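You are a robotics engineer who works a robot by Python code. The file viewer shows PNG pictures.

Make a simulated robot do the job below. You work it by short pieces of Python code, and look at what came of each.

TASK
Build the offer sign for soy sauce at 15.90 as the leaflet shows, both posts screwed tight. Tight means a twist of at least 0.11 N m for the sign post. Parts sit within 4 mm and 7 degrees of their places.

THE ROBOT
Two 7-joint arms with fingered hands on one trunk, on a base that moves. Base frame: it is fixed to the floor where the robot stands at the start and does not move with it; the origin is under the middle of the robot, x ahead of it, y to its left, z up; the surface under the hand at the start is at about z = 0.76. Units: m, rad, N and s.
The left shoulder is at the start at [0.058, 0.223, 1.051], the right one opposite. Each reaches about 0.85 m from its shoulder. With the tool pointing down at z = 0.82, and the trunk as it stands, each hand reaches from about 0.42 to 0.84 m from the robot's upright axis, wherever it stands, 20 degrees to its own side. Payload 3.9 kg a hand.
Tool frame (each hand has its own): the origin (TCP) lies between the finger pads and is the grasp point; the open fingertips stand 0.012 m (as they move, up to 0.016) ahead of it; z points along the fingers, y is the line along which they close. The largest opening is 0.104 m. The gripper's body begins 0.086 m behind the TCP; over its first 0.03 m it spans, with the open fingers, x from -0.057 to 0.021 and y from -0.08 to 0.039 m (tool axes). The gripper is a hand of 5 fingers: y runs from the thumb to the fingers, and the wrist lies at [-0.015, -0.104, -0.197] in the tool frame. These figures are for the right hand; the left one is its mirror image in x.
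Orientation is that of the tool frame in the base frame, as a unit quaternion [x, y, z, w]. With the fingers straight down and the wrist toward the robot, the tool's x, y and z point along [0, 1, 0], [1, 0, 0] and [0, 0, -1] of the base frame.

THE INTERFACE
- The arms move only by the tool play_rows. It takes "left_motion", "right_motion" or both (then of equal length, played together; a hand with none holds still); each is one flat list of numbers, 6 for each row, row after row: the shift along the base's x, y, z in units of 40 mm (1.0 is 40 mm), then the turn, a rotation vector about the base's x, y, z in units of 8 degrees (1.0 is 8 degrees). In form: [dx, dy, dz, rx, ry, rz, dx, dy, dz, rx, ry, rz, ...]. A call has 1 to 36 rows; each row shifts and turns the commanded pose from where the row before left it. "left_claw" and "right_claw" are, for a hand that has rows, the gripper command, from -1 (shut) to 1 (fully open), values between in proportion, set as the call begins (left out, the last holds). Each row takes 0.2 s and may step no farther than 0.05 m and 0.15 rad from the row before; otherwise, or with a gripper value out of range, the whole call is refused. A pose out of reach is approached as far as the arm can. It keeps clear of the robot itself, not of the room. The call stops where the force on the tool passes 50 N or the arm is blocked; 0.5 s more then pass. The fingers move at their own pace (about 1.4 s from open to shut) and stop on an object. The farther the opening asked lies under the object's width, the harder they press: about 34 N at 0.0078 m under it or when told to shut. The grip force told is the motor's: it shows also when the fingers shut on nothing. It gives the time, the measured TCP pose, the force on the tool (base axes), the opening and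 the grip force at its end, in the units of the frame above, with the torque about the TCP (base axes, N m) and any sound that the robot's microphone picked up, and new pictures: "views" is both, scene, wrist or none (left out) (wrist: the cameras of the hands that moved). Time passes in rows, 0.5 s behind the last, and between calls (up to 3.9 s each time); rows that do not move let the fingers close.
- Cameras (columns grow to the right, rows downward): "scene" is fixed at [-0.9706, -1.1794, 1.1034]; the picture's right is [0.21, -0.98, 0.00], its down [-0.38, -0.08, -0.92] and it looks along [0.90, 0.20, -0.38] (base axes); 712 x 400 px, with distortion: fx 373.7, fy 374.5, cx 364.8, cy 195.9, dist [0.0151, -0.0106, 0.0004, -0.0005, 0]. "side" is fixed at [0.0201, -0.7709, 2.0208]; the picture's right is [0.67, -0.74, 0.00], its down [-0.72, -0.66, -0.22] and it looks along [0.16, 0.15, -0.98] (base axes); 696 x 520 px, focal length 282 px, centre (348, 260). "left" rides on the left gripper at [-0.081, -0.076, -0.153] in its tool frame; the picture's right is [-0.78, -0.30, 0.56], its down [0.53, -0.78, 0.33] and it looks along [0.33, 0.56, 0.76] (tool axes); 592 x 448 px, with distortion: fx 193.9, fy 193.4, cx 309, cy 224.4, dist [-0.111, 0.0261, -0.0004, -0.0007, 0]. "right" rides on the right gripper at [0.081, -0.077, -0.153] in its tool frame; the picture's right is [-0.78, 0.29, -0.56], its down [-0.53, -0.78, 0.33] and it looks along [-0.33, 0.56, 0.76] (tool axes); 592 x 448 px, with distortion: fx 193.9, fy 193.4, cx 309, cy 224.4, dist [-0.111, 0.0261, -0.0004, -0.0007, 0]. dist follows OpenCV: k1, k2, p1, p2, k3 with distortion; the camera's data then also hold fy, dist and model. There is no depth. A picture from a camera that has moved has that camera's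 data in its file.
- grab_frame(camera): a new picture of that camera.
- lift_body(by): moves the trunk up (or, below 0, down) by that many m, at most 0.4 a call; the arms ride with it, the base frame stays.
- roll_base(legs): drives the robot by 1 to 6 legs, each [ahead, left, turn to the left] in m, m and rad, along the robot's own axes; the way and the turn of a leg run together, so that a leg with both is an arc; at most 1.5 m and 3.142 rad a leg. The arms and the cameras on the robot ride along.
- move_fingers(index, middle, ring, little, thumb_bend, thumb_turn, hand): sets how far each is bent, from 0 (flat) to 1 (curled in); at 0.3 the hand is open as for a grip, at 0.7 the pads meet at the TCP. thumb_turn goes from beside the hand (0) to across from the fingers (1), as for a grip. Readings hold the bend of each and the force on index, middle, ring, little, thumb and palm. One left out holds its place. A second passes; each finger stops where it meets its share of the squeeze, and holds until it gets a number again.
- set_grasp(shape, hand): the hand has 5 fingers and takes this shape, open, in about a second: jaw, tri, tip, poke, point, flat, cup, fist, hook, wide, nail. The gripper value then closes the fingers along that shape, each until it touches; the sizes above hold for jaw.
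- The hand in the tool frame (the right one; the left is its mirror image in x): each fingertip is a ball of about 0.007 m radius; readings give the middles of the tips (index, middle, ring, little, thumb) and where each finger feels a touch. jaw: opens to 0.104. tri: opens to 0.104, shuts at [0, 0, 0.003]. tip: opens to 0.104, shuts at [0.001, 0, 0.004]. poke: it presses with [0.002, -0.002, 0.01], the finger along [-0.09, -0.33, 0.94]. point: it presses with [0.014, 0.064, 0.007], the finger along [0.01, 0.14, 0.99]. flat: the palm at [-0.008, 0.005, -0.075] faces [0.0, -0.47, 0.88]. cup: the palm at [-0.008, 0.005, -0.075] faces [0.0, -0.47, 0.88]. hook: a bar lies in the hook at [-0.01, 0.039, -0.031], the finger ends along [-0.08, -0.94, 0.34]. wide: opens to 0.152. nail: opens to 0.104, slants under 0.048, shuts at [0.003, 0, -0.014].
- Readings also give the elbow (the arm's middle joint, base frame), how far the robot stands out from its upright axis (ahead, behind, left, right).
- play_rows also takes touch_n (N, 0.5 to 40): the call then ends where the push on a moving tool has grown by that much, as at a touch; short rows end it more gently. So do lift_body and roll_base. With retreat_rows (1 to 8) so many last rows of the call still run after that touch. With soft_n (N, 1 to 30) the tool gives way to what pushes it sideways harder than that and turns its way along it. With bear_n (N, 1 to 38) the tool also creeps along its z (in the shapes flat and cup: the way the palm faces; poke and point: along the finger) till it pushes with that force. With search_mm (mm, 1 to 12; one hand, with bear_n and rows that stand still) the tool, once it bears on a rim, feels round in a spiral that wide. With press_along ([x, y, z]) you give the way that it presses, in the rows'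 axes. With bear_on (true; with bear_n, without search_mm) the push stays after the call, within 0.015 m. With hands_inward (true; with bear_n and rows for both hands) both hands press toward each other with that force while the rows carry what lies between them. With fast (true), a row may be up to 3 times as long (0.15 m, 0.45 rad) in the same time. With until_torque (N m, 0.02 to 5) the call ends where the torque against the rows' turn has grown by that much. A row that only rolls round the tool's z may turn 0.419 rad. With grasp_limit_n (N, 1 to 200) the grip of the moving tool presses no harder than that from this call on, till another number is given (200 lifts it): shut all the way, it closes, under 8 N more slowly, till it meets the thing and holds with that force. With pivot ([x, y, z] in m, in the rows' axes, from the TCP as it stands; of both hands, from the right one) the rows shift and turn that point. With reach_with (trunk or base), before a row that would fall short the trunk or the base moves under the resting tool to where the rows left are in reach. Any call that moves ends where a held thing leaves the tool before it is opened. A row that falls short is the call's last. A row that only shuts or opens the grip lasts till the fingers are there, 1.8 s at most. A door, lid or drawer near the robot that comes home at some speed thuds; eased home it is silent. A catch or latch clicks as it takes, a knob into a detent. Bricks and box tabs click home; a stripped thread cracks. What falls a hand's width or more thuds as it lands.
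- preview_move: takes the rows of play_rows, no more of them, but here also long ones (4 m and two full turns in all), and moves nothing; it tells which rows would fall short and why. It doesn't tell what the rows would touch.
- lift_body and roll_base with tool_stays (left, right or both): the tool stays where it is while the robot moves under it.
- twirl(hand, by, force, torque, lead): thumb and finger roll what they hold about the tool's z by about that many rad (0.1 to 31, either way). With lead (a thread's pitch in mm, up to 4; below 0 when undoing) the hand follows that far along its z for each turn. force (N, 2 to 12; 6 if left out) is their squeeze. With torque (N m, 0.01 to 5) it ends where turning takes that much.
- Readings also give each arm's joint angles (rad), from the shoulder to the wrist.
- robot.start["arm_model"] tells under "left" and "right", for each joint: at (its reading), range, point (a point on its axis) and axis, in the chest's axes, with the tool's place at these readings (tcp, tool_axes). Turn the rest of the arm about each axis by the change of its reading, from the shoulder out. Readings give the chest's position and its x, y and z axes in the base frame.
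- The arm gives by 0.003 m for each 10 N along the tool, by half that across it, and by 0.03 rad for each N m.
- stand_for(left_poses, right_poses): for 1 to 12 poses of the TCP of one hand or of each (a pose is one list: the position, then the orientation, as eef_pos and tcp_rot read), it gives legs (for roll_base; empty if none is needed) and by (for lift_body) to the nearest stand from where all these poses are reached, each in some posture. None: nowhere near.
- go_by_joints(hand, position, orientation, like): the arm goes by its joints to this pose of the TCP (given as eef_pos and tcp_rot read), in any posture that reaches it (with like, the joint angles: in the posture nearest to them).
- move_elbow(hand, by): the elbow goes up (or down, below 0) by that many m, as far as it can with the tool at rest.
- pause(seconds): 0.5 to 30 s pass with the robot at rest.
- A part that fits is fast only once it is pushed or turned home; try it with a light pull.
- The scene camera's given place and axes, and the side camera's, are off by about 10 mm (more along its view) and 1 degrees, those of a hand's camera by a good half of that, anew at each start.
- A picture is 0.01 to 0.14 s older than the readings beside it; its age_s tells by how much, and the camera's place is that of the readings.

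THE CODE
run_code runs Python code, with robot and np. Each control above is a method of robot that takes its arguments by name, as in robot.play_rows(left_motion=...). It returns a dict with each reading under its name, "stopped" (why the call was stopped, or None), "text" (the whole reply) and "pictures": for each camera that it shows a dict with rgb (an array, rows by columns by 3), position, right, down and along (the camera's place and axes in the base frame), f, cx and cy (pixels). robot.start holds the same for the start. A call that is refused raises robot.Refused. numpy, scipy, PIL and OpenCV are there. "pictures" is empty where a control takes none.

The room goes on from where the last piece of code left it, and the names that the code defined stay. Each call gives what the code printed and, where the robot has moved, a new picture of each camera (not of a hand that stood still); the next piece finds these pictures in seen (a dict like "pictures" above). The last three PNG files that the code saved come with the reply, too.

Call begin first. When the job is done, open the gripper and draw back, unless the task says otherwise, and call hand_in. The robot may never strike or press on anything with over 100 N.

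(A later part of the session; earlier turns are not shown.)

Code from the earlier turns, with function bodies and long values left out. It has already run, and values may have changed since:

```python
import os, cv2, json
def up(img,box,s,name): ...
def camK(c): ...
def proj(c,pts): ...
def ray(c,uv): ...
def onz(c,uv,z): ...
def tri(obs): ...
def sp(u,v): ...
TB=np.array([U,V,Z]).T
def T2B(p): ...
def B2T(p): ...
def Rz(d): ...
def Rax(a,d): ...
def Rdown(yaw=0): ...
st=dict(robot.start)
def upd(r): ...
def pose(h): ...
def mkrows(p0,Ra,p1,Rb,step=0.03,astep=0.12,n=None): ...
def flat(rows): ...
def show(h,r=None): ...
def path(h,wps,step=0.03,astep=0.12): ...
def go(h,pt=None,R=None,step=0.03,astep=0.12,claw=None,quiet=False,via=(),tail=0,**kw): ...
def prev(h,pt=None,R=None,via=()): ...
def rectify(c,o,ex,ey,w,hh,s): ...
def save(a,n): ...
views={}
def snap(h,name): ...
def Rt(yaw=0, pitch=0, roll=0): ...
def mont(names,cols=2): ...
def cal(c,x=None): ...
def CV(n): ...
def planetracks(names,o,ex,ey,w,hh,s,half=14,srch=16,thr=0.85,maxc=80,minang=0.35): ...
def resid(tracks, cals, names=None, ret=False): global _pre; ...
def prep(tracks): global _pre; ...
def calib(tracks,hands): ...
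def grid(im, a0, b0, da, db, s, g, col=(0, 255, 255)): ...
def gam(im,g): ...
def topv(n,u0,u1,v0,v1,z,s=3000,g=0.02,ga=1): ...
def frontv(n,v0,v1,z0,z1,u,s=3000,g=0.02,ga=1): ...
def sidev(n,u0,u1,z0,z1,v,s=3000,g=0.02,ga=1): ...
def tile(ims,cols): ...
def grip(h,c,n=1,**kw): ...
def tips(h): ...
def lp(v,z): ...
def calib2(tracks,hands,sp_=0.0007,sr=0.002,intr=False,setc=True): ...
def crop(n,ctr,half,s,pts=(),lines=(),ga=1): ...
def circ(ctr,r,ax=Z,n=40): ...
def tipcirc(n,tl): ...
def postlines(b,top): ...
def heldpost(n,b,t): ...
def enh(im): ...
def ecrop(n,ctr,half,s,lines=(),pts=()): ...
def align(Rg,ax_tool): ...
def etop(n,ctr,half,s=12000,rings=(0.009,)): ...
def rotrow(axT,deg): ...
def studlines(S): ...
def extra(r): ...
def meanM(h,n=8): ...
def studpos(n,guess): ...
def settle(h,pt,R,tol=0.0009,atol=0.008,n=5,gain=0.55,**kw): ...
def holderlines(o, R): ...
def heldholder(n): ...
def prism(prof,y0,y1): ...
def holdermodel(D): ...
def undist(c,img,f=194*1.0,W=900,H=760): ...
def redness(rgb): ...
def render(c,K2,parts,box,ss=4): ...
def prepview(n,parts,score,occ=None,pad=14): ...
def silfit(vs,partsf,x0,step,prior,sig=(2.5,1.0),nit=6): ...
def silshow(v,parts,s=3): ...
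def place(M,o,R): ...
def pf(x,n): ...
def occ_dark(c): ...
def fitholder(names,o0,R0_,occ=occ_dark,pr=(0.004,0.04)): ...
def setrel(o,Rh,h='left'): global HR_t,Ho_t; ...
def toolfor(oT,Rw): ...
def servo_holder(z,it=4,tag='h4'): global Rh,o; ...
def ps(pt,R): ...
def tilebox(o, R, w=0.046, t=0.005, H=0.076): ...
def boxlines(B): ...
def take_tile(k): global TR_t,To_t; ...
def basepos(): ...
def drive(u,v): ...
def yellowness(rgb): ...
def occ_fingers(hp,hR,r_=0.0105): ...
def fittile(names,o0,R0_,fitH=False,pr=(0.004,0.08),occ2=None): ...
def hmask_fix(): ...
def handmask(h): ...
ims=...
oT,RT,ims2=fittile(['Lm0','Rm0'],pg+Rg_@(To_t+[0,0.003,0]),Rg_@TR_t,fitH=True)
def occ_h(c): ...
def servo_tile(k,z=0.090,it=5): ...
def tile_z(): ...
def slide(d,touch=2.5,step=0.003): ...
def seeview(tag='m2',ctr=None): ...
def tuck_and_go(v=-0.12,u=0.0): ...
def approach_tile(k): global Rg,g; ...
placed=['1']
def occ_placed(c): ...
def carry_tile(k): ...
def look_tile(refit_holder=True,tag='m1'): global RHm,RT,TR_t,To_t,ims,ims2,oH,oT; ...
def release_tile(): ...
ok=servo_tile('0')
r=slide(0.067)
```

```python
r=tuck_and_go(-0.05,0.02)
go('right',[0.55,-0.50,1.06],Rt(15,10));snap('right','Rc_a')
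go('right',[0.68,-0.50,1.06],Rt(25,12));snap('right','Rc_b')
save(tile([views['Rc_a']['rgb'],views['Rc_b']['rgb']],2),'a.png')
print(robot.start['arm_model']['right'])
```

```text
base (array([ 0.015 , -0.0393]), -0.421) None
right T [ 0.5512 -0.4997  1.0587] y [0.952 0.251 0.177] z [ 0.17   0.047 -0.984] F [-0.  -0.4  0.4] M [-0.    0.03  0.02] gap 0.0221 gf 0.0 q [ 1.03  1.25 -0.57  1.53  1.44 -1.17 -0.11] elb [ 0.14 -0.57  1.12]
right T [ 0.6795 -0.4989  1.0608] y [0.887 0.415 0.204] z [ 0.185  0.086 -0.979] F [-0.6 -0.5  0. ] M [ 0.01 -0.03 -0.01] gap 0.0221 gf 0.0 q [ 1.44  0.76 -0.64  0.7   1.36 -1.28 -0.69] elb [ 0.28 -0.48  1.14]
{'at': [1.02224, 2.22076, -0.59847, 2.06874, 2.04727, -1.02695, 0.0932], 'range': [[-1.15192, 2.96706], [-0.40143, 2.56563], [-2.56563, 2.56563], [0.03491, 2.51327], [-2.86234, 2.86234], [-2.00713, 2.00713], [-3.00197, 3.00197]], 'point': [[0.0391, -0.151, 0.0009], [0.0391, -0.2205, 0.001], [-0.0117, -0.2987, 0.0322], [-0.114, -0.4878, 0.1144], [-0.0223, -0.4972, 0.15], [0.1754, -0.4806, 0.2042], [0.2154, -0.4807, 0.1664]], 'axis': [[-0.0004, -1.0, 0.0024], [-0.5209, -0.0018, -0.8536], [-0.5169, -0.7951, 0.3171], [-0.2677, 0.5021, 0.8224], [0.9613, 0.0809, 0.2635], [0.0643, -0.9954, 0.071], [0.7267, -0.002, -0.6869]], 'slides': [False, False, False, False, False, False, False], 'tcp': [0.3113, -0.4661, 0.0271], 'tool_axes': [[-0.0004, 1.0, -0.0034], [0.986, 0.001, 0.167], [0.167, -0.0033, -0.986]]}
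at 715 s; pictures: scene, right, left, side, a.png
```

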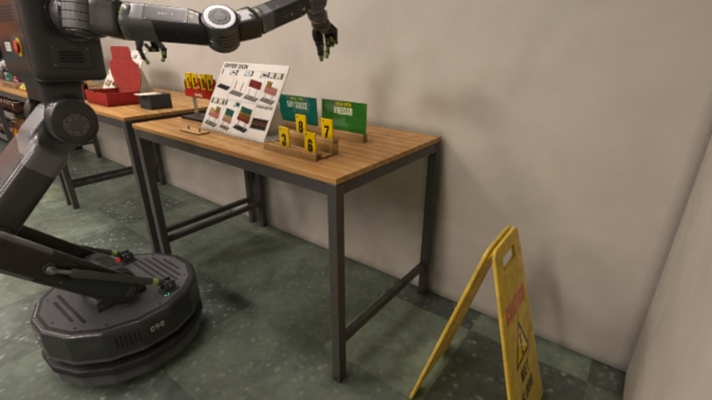

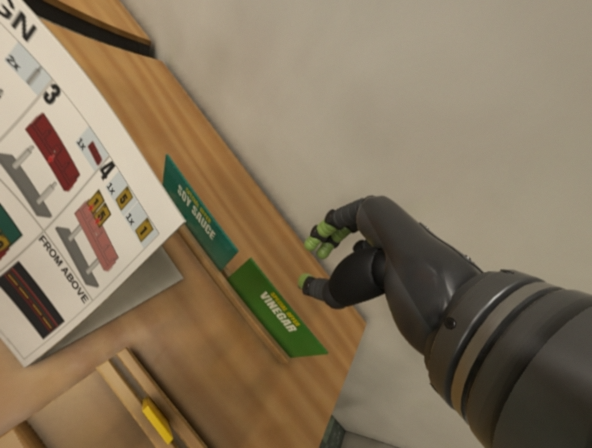

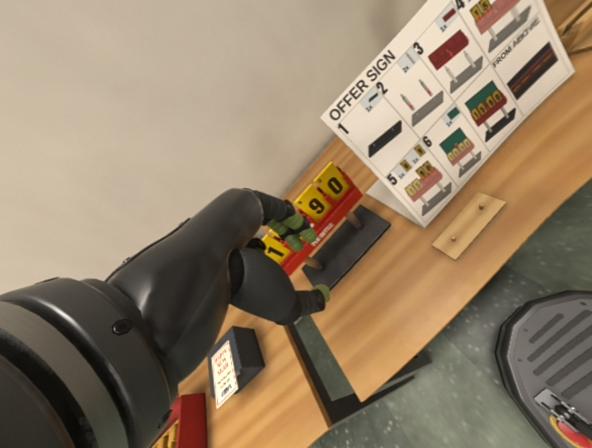

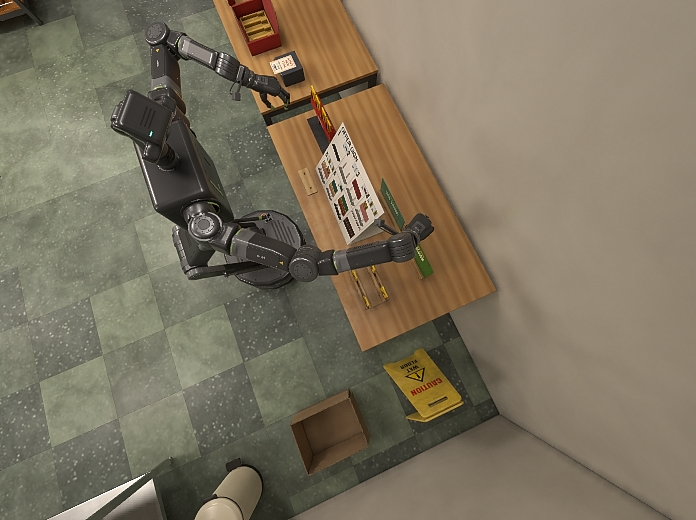

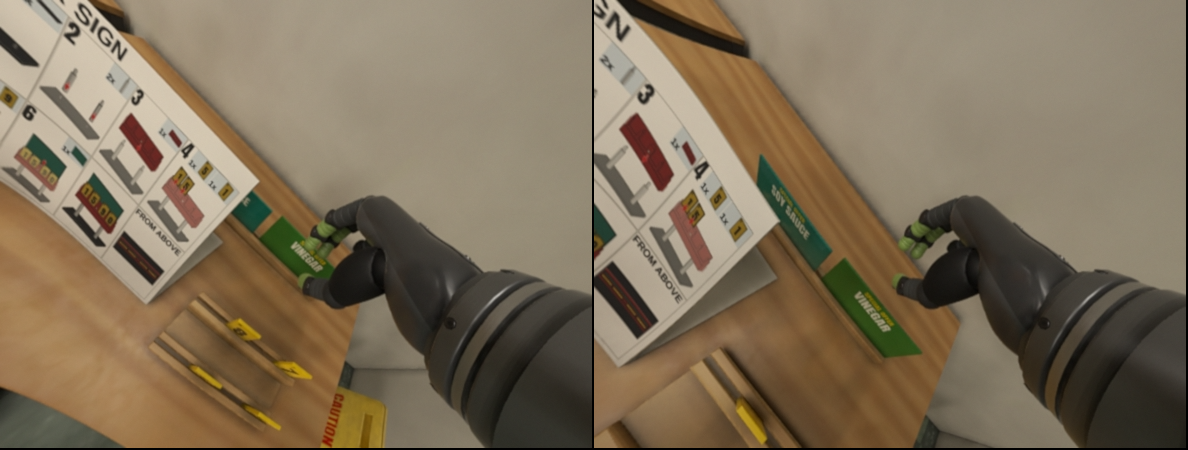

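```python
r=upd(robot.pause(seconds=0.5));print(r['text'])
print(robot.stand_for(right_poses=[ps([0.73,-0.30,0.885],Rt(0,0)),ps([0.73,-0.30,1.0],Rt(0,0)),ps([0.73,-0.30,1.15],Rt(0,0))])['text'])
```

```text
time_s: 715.0
left_eef_pos: [0.4666, 0.006, 1.0297]
left_tcp_rot: [0.919, 0.384, 0.032, 0.08]
left_contact_force: [-0.2, 0.5, 0.7]
left_mean force: [-0.18, 0.04, 0.02]
left_moment: [0.02, -0.02, -0.02]
left_finger_gap: 0.0414
left_finger_force: 0.0
left_shape: tri
left_bend: [0.54, 0.54, 0.95, 0.96, 0.54, 1.0]
left_finger forces: [0.0, 0.0, 0.1, 0.0, 0.0, 0.1]
left_fingertips: [[-0.0095, 0.0281, 0.0037], [0.0087, 0.029, 0.0037], [0.0251, -0.0068, -0.055], [0.0359, -0.0077, -0.0623], [-0.0003, -0.0291, 0.003]]
left_joint angles: [1.676, 1.388, -1.456, 2.375, 1.175, -1.038, 0.759]
left_elbow: [0.3159, 0.4058, 1.1724]
right_eef_pos: [0.4152, -0.7339, 1.0603]
right_tcp_rot: [0.697, 0.71, 0.072, 0.072]
right_contact_force: [0.5, -0.5, -0.6]
right_mean force: [-0.13, -0.12, 0.44]
right_moment: [0.0, -0.01, 0.0]
right_finger_gap: 0.0221
right_finger_force: 0.1
right_shape: tri
right_bend: [0.61, 0.61, 0.95, 0.96, 0.62, 1.0]
right_finger forces: [0.1, 0.0, 0.0, 0.0, 0.0, 0.0]
right_fingertips: [[0.0093, 0.0187, 0.0048], [-0.009, 0.0189, 0.004], [-0.0248, -0.0073, -0.0549], [-0.0371, -0.0075, -0.0623], [-0.0001, -0.0201, 0.0033]]
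right_joint angles: [1.438, 0.763, -0.639, 0.696, 1.363, -1.274, -0.695]
right_elbow: [0.0619, -0.5536, 1.1356]
trunk travel left (down, up): [-0.28, 0.111]
robot x, y, heading: [-0.0024, -0.042, -0.421]
stands out: [0.717, 0.378, 0.608, 0.59]
chest position: [-0.0146, -0.0374, 1.1653]
chest axes: [[0.9108, -0.4101, -0.0473], [0.4106, 0.9118, 0.0002], [0.043, -0.0196, 0.9989]]
legs: [[0.15, 0.0, 0.0]]
by: 0.0
at 715 s; pictures: scene, side
```

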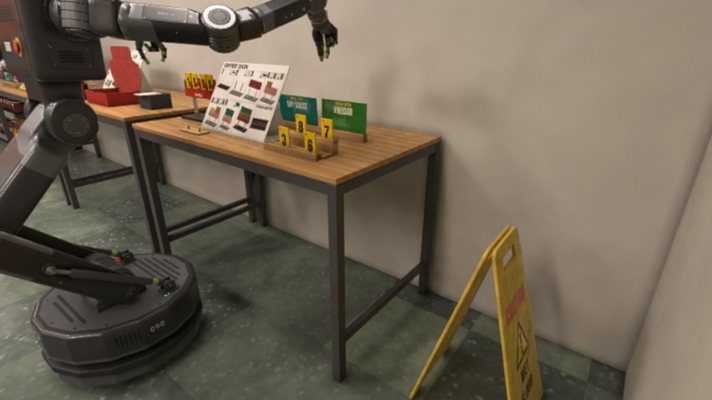

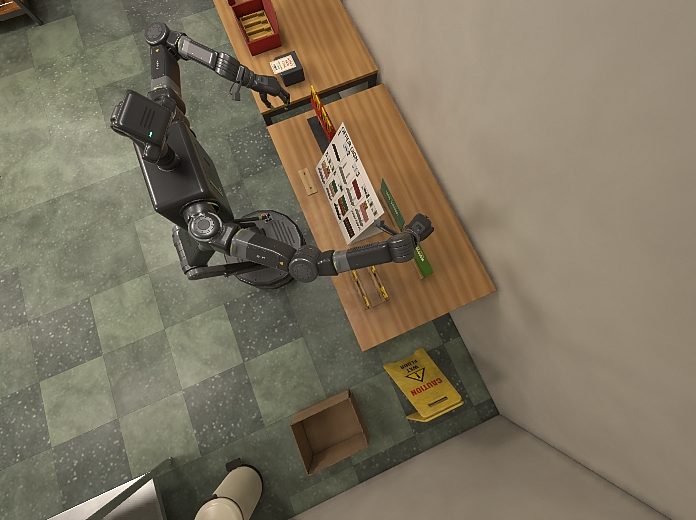

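```python
go('right',[0.58,-0.50,1.06],Rt(15,10),quiet=True)
r=upd(robot.lift_body(by=0.07));print(r['stopped']);show('right');show('left');print(st['chest position'],st['trunk travel left (down, up)'])
drive(0.135,-0.04);show('right');show('left');snap('right','Rc_c');snap('left','Lc_c')
print(prev('right',[0.74,-0.32,1.08],Rt(0,0))['stopped'])
```

```text
None
right T [ 0.5805 -0.5025  1.1287] y [0.951 0.253 0.176] z [ 0.169  0.05  -0.984] F [0.6 0.5 0.8] M [-0.   -0.02 -0.01] gap 0.0221 gf 0.0 q [ 1.    1.   -0.37  1.35  1.24 -1.33 -0.22] elb [ 0.19 -0.54  1.15]
left T [0.423  0.1961 1.1009] y [ 0.922 -0.346  0.172] z [ 0.16  -0.063 -0.985] F [-0.6  0.7 -0.1] M [-0.03 -0.   -0.01] gap 0.0414 gf 0.1 q [ 1.1   1.31 -0.88  2.34  1.15 -1.16  0.68] elb [0.13 0.5  1.2 ]
[-0.0264, -0.0326, 1.2354] [-0.35, 0.041]
base (array([ 0.136 , -0.0421]), -0.425) None
right T [ 0.7046 -0.5014  1.1281] y [0.951 0.253 0.175] z [ 0.168  0.048 -0.985] F [0.5 0.2 1. ] M [0.   0.02 0.02] gap 0.0221 gf 0.1 q [ 1.    1.   -0.37  1.35  1.24 -1.33 -0.22] elb [ 0.31 -0.54  1.15]
left T [0.5459 0.1944 1.1015] y [ 0.923 -0.347  0.17 ] z [ 0.158 -0.061 -0.985] F [ 0.1 -0.3  0.2] M [0.03 0.03 0.05] gap 0.0414 gf 0.0 q [ 1.1   1.31 -0.88  2.34  1.15 -1.16  0.68] elb [0.24 0.5  1.2 ]
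every row is in reach
right fingertips at the last pose, as now bent (base frame): [[0.562, -0.594, 1.078], [0.554, -0.611, 1.078], [0.524, -0.614, 1.137], [0.518, -0.625, 1.144], [0.522, -0.586, 1.079]]
None
at 720 s; pictures: scene, right, left, side
```

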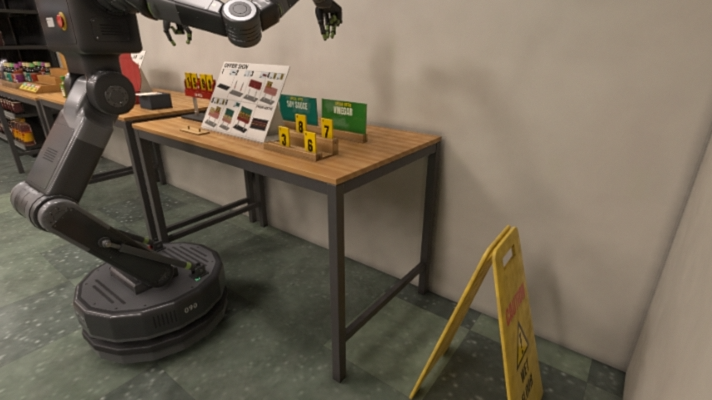

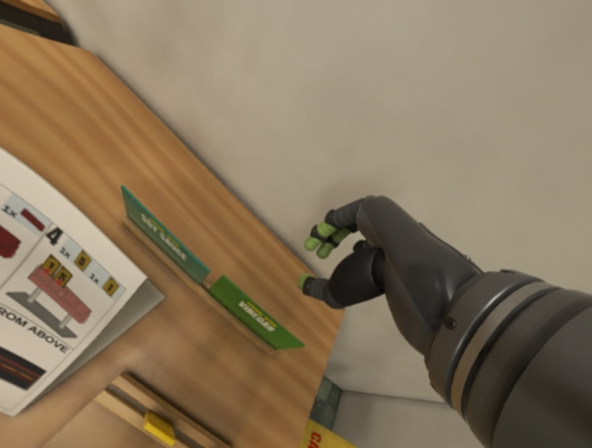

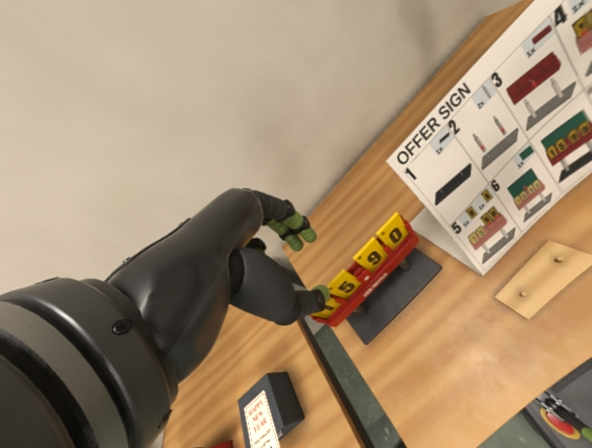

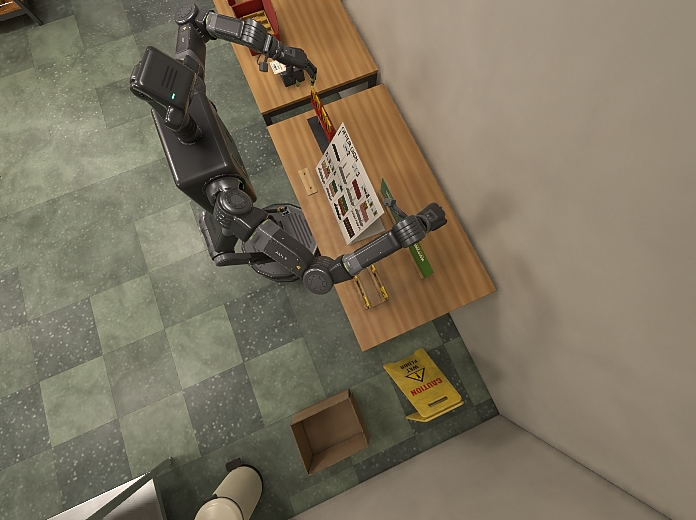

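```python
go('right',[0.76,-0.36,1.08],Rt(0,0));snap('right','Rc_d')
prev('left',[0.68,0.05,1.10],Rt(-62,15))
go('left',[0.68,0.05,1.10],Rt(-62,15));snap('left','Lc_d')
def big(n,s=2): return cv2.resize(views[n]['rgb'],None,fx=s,fy=s,interpolation=cv2.INTER_CUBIC)
save(tile([crop(n,T2B([0.73,-0.30,0.86]),90,4) for n in ['Rc_b','Rc_c','Rc_d','Lc_d']],2),'a.png')
```

```text
right T [ 0.7585 -0.3595  1.0821] y [1.    0.002 0.005] z [ 0.005 -0.003 -1.   ] F [0.7 0.1 0.9] M [0.01 0.   0.01] gap 0.0221 gf 0.0 q [ 1.14  0.66 -0.63  1.35  0.8  -1.47  0.32] elb [ 0.39 -0.46  1.14]
every row is in reach
left fingertips at the last pose, as now bent (base frame): [[0.634, -0.263, 1.104], [0.652, -0.262, 1.104], [0.665, -0.212, 1.152], [0.675, -0.208, 1.158], [0.639, -0.207, 1.09]]
left T [0.6792 0.0505 1.0996] y [ 0.452 -0.854  0.258] z [ 0.119 -0.229 -0.966] F [ 0.1 -0.1 -0.5] M [ 0.01 -0.03 -0.02] gap 0.0414 gf 0.1 q [ 1.22  0.67 -0.94  1.59  1.56 -1.1  -0.33] elb [0.4  0.38 1.15]
at 723 s; pictures: scene, right, left, side, a.png
```

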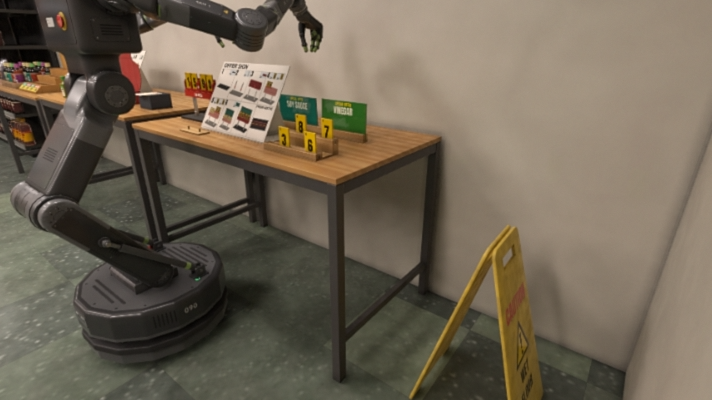

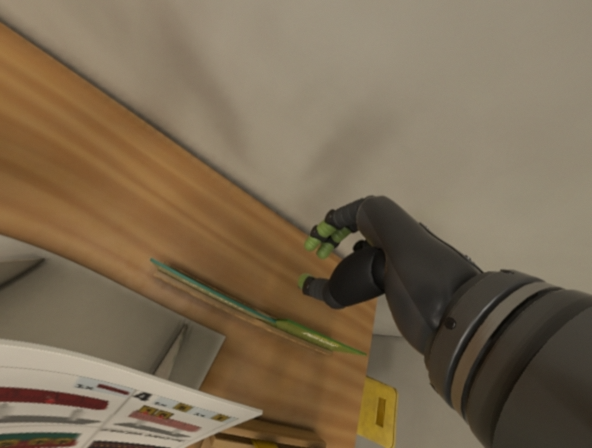

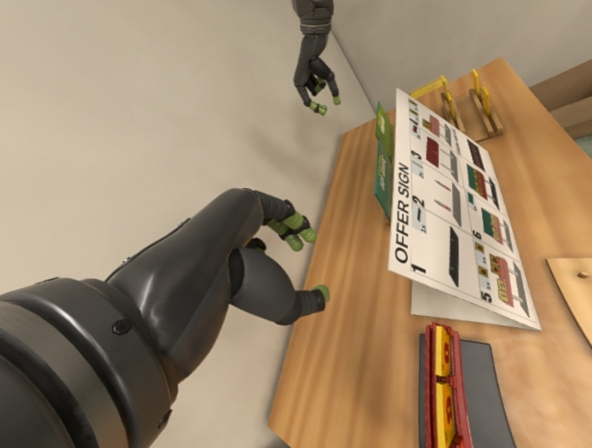

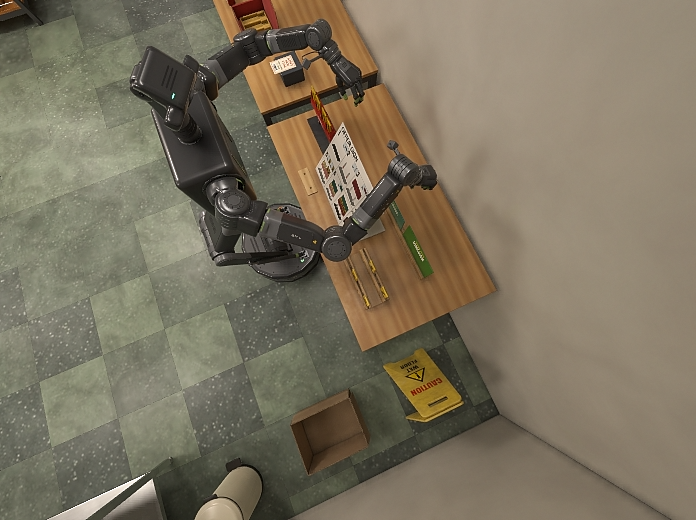

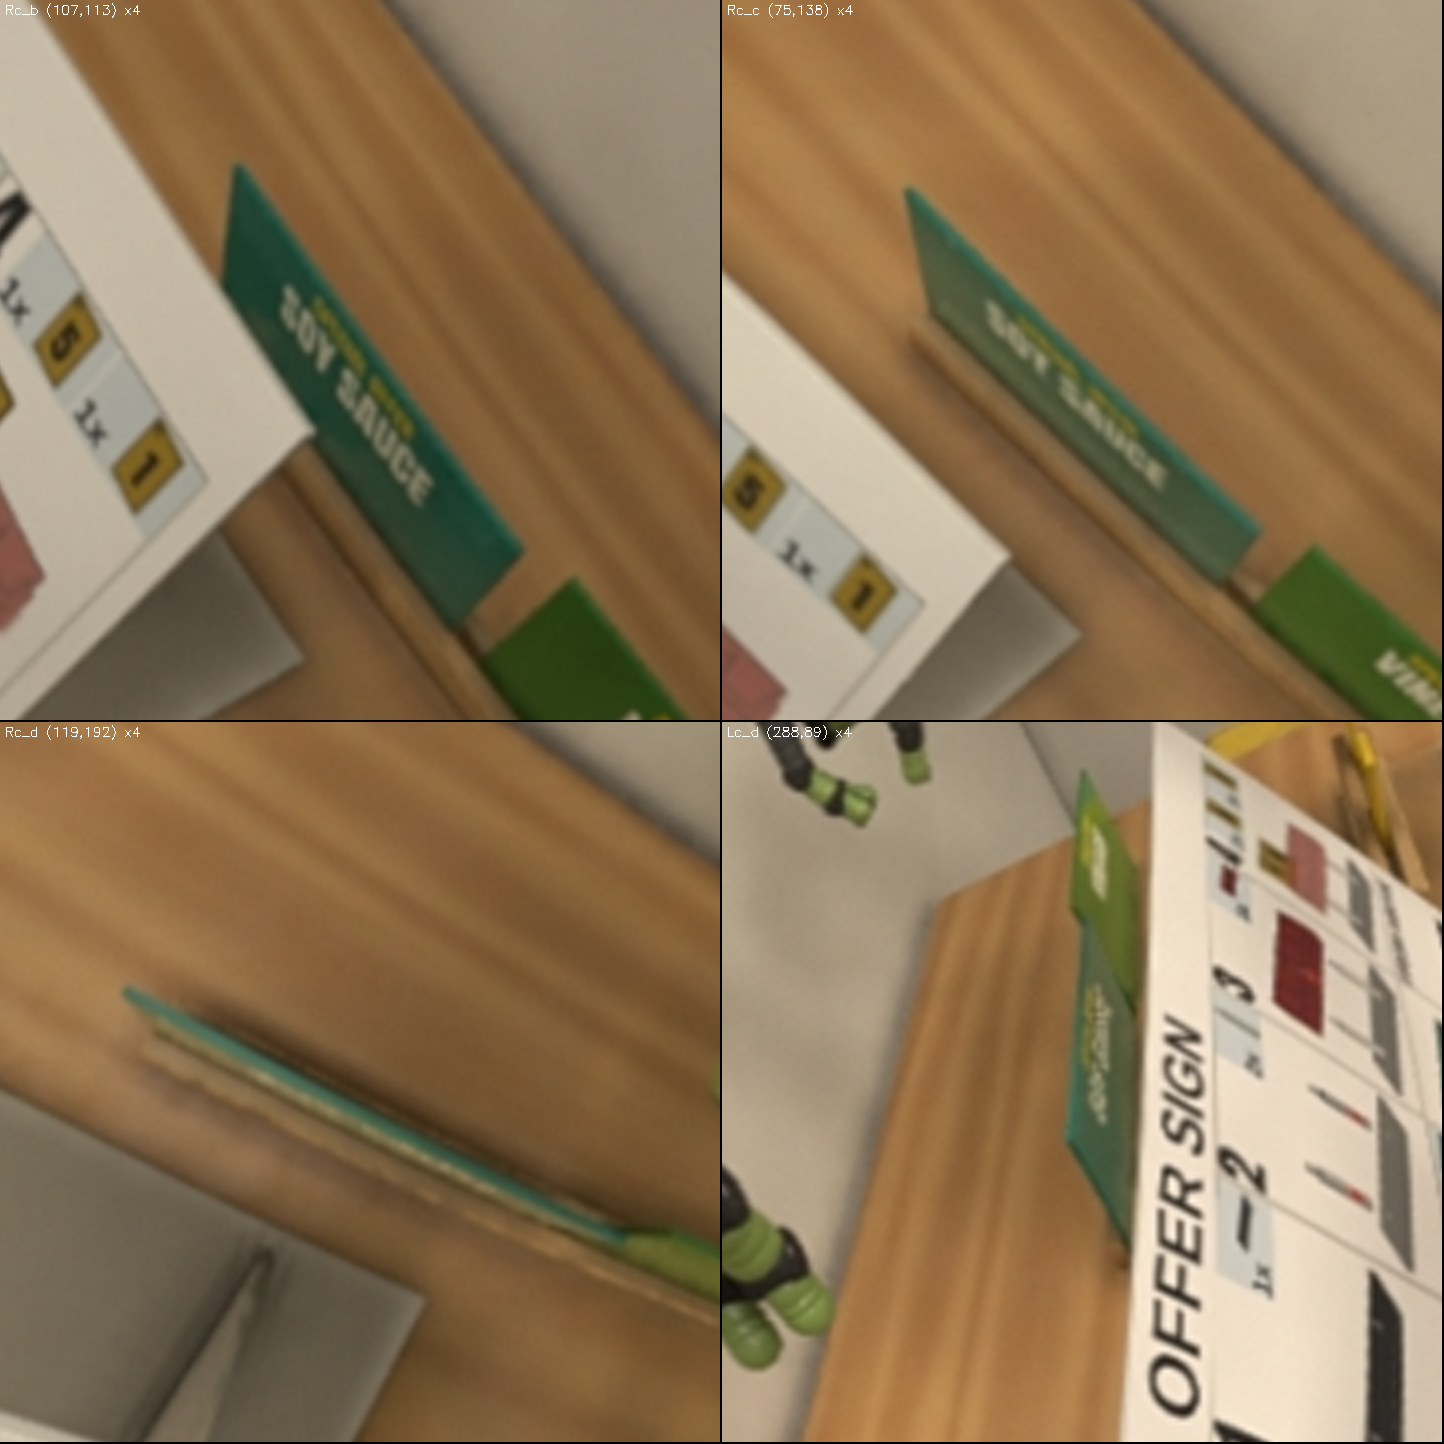

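```python
O={'Rc_b':(107,113,0,0),'Rc_c':(75,138,722,0),'Rc_d':(119,192,0,722),'Lc_d':(288,89,722,722)}
def px(n,x,y): o=O[n];return (CV(n),[o[0]+(x-o[2])/4,o[1]+(y-o[3])/4])
for nm,obs in {'TL':[('Rc_b',238,162),('Rc_c',907,187),('Rc_d',123,990),('Lc_d',1068,1142)],
 'TR':[('Rc_b',523,549),('Rc_c',1261,531),('Rc_d',627,1240),('Lc_d',1084,920)],
 'BR(rack top)':[('Rc_b',455,628),('Rc_c',1224,584)],
 'BL(rack top)':[('Rc_c',930,314),('Lc_d',1127,1247)],
 'leafTR':[('Rc_b',315,432),('Rc_c',1010,557),('Lc_d',1155,722)],
 'vinTL':[('Rc_b',575,577),('Rc_c',1315,545),('Lc_d',1072,905)]}.items():
    x,e=tri([px(*o) for o in obs]);print(nm,B2T(x),e)
x,e=tri([(CV('Lc_d'),[388,268]),(CV('Lc_c'),[386,160])]);print('leafTL',B2T(x),e)
x,e=tri([(CV('Rc_d'),[263,411]),px('Rc_c',1010,557),px('Rc_b',315,432)]);print('leafTR',B2T(x),e)
for n in ['Rc_d','Lc_d']: print(n,B2T(CV(n)['position']))
```

```text
TL [ 0.7155 -0.2061  0.9021] [0.0011, 0.0013, 0.0002, 0.0012]
TR [ 0.7144 -0.4266  0.9019] [0.0002, 0.0015, 0.0017, 0.0016]
BR(rack top) [ 0.7184 -0.4273  0.7896] [0.0004, 0.0004]
BL(rack top) [ 0.7199 -0.2062  0.7869] [0.0028, 0.0028]
leafTR [ 0.6188 -0.3922  1.0233] [0.0008, 0.0009, 0.0004]
vinTL [ 0.7249 -0.4487  0.9038] [0.001, 0.0011, 0.0005]
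leafTL [0.631  0.0286 1.0294] [0.0009, 0.0009]
leafTR [ 0.6183 -0.393   1.0252] [0.0006, 0.0012, 0.0008]
Rc_d [ 0.6771 -0.2705  1.2439]
Lc_d [0.5576 0.1094 1.2284]
at 723 s; pictures: none, as the robot has not moved
```

```python
CT=np.array([0.7155,-0.3163,0.902])
Rc=Rt(-0.6,-10)
prev('right',CT+[0.003,0,-0.007],Rc,via=[([0.73,-0.316,1.0],Rc)])
go('right',[0.73,-0.316,0.99],Rc)
go('left',[0.72,0.06,1.06],Rt(-72,32));snap('left','Lc_e');snap('right','Rc_e')
save(tile([sidev('Lc_e',0.5,0.85,0.85,1.28,v,1800,0.02,0.6) for v in(-0.33,-0.227)],2),'a.png')
```

```text
every row is in reach
right fingertips at the last pose, as now bent (base frame): [[0.545, -0.582, 0.889], [0.537, -0.598, 0.889], [0.517, -0.607, 0.951], [0.512, -0.618, 0.958], [0.506, -0.574, 0.897]]
right T [ 0.7292 -0.3164  0.9899] y [ 0.983 -0.015 -0.181] z [-0.181  0.004 -0.984] F [-0.1  0.7  0. ] M [-0.01  0.03  0.04] gap 0.0221 gf 0.0 q [ 1.03  0.59 -0.69  1.36  0.78 -1.53  0.42] elb [ 0.4  -0.44  1.1 ]
left T [0.7199 0.059  1.0601] y [ 0.26  -0.807  0.529] z [ 0.163 -0.504 -0.848] F [-0.   0.5  0.2] M [-0.    0.01  0.03] gap 0.0414 gf 0.0 q [ 1.02  0.58 -0.74  1.28  1.9  -1.05 -0.97] elb [0.4  0.35 1.1 ]
at 726 s; pictures: scene, right, left, side, a.png
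```

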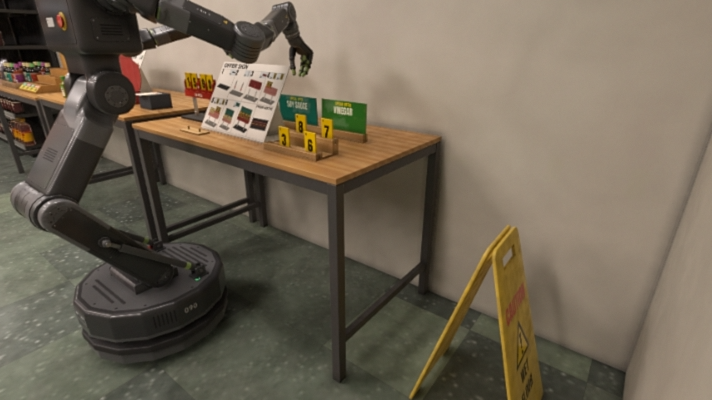

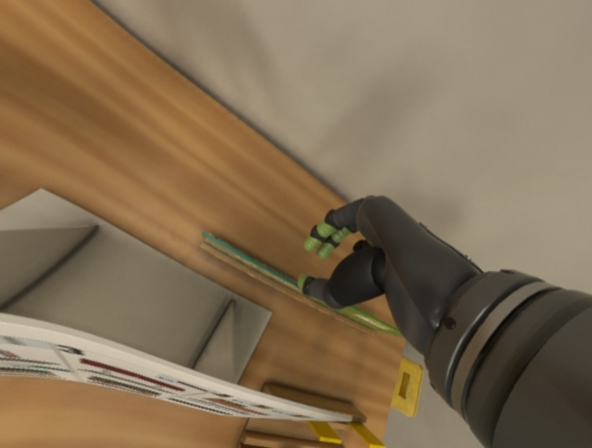

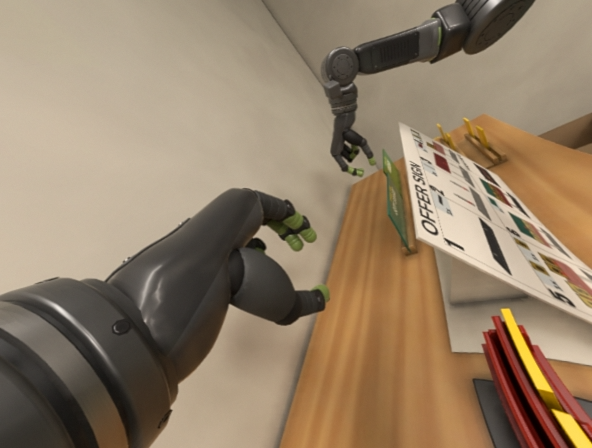

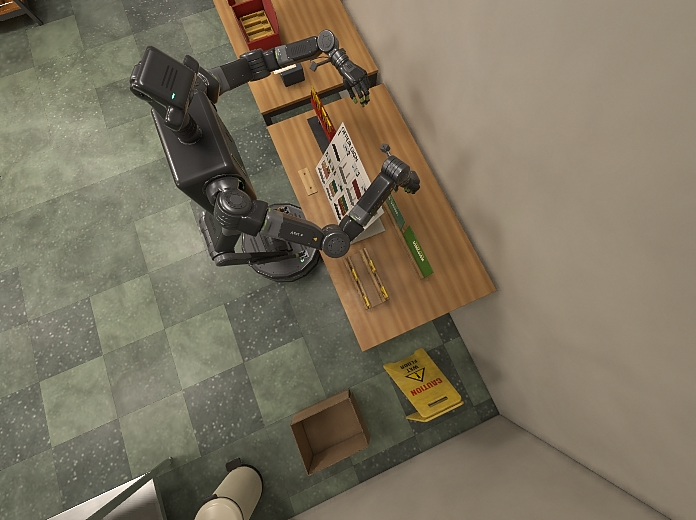

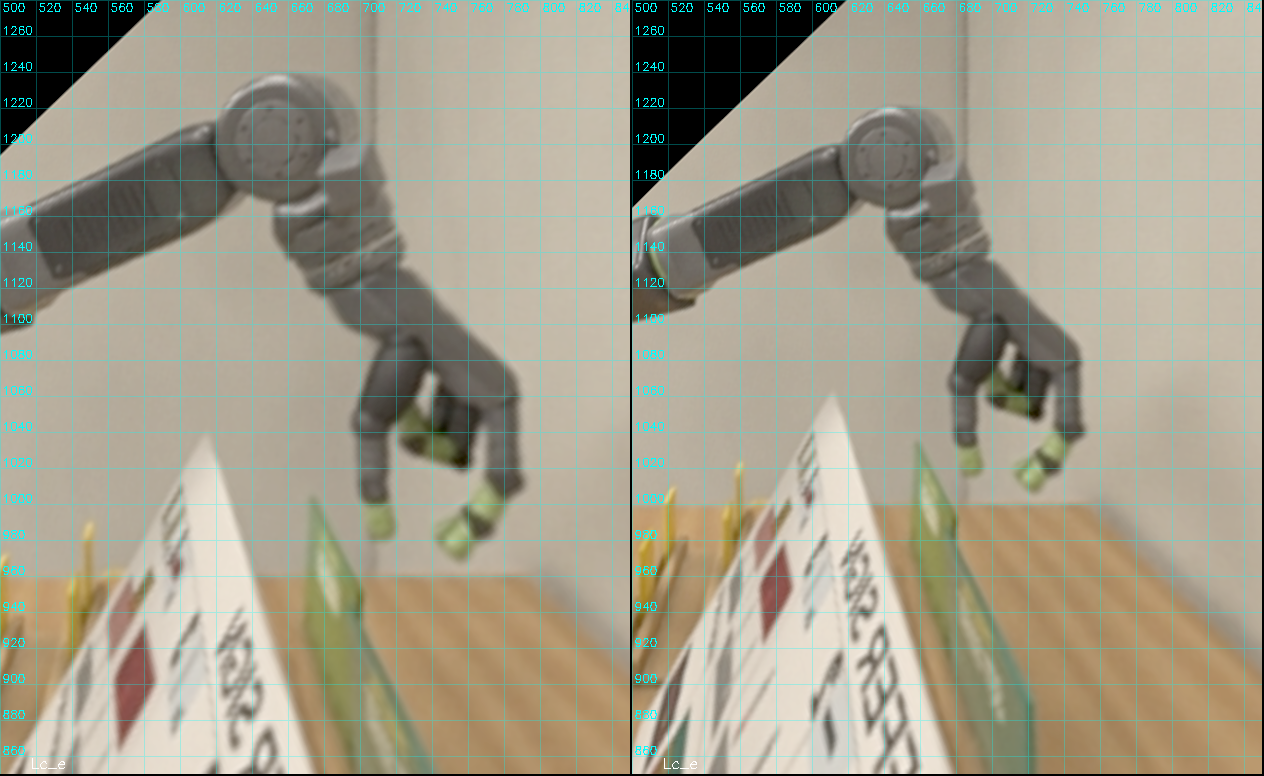

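```python
Rc=Rt(-0.6,-5)
gC=CT+[0.0035,0,-0.009]
go('right',gC+[0.004,0,0.05],Rc,claw=-0.42,step=0.012,touch_n=3)
settle('right',gC+[0.0,0,0.035],Rc)
snap('left','Lc_f');snap('right','Rc_f')
CW,CH,CTk=0.2205,0.13,0.004
def cardbox(o,R): return tilebox(o,R,w=CW,t=CTk,H=CH)
B=cardbox(T2B(CT),TB@Rz(-0.5)@Rax([0,1,0],-2.2))
save(sidev('Lc_f',0.5,0.85,0.82,1.22,-0.33,2000,0.02,0.6),'a.png')
save(crop('Rc_f',T2B(CT),130,4,lines=boxlines(B)),'b.png')
```

```text
right T [ 0.722  -0.3178  0.9439] y [ 0.996 -0.004 -0.089] z [-0.089  0.003 -0.996] F [-0.8 -0.5  0.9] M [0.01 0.03 0.01] gap 0.0273 gf 0.0 q [ 0.89  0.65 -0.7   1.46  0.72 -1.36  0.48] elb [ 0.37 -0.45  1.08]
right T [ 0.7204 -0.315   0.9279] y [ 0.997 -0.004 -0.078] z [-0.078  0.001 -0.997] F [-0.4 -0.3  0.1] M [0.01 0.   0.01] gap 0.0273 gf 0.1 q [ 0.85  0.65 -0.71  1.47  0.7  -1.32  0.49] elb [ 0.36 -0.45  1.07]
at 731 s; pictures: scene, right, side, a.png, b.png
```

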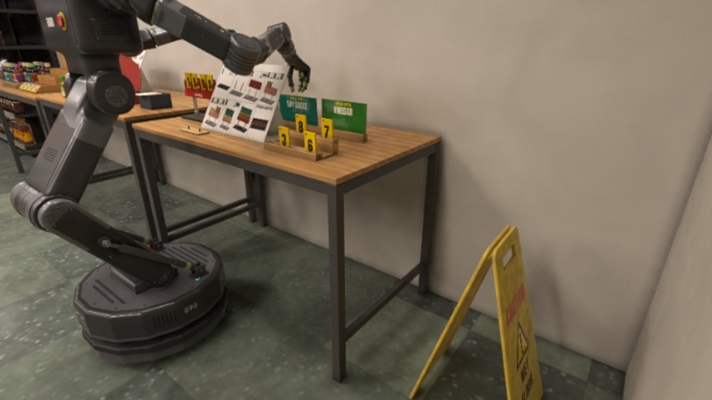

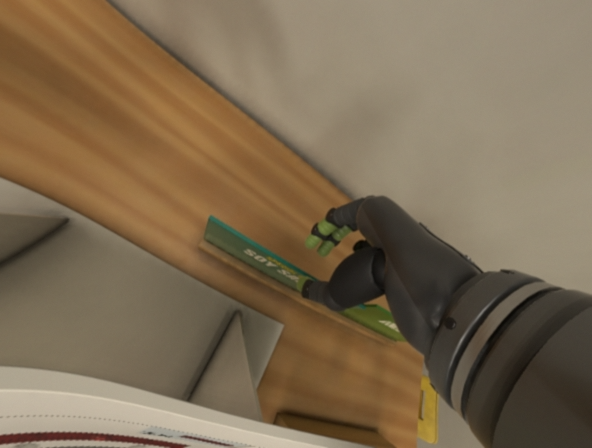

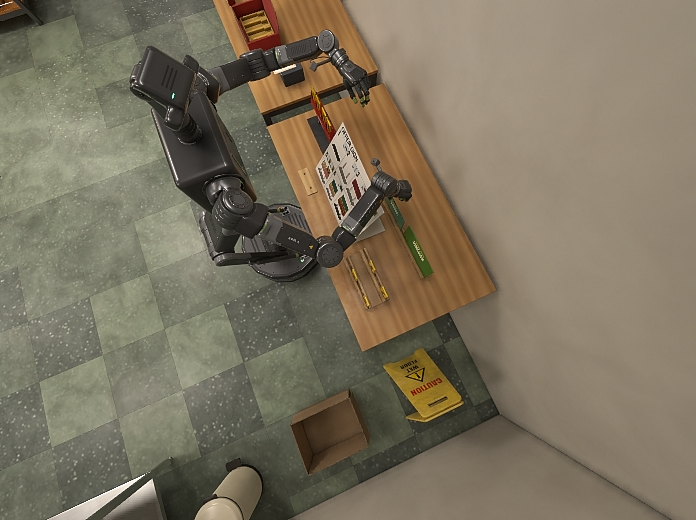

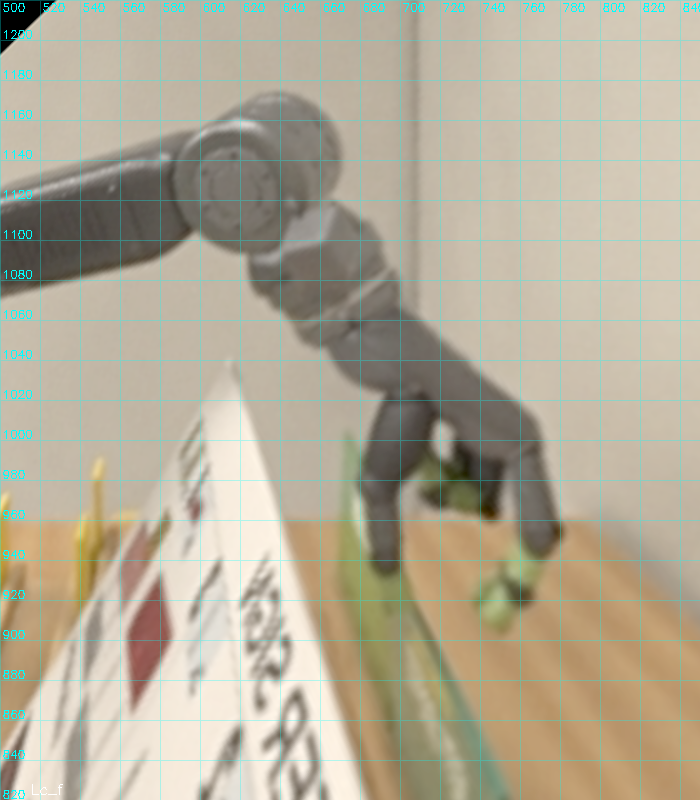

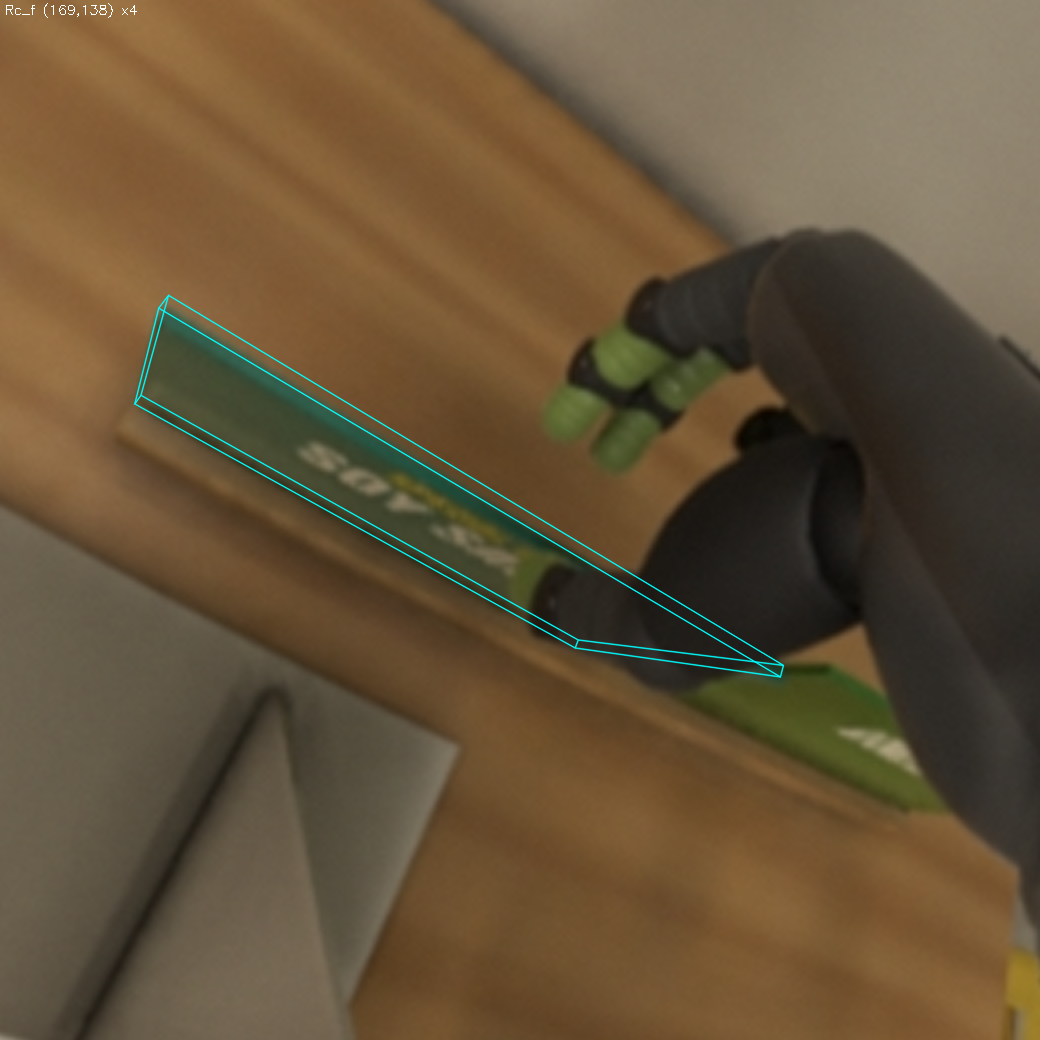

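```python
gC=np.array([0.716,-0.3163,0.892])
r=go('right',gC,Rc,step=0.006,touch_n=2.5)
if not r['stopped']: settle('right',gC,Rc,touch_n=2.5)
tips('right')
snap('left','Lc_g');snap('right','Rc_g')
CT2=CT+[-0.003,0,0]
B=cardbox(T2B(CT2),TB@Rz(-0.5)@Rax([0,1,0],-2.2))
save(sidev('Lc_g',0.5,0.85,0.82,1.22,-0.33,2000,0.02,0.6),'a.png')
save(crop('Rc_g',T2B(CT),130,4,lines=boxlines(B)),'b.png')
```

```text
right T [ 0.7158 -0.3163  0.8921] y [ 0.996 -0.011 -0.09 ] z [-0.09  -0.003 -0.996] F [0.6 0.3 0.2] M [ 0.02 -0.01  0.01] gap 0.0273 gf 0.0 q [ 0.8   0.64 -0.72  1.44  0.66 -1.26  0.5 ] elb [ 0.35 -0.45  1.06]
right T [ 0.7158 -0.3163  0.8921] y [ 0.996 -0.011 -0.09 ] z [-0.09  -0.003 -0.996] F [0.6 0.3 0.2] M [ 0.02 -0.01  0.01] gap 0.0273 gf 0.0 q [ 0.8   0.64 -0.72  1.44  0.66 -1.26  0.5 ] elb [ 0.35 -0.45  1.06]
right tri gap 0.0273 gf 0.0 ff [0.0, 0.1, 0.1, 0.1, 0.1, 0.0] tips [[0.0084, 0.022, 0.004], [-0.0094, 0.022, 0.0036], [-0.0248, -0.0073, -0.0549], [-0.0371, -0.0075, -0.0623], [0.0003, -0.023, 0.003]]
at 733 s; pictures: scene, right, side, a.png, b.png
```

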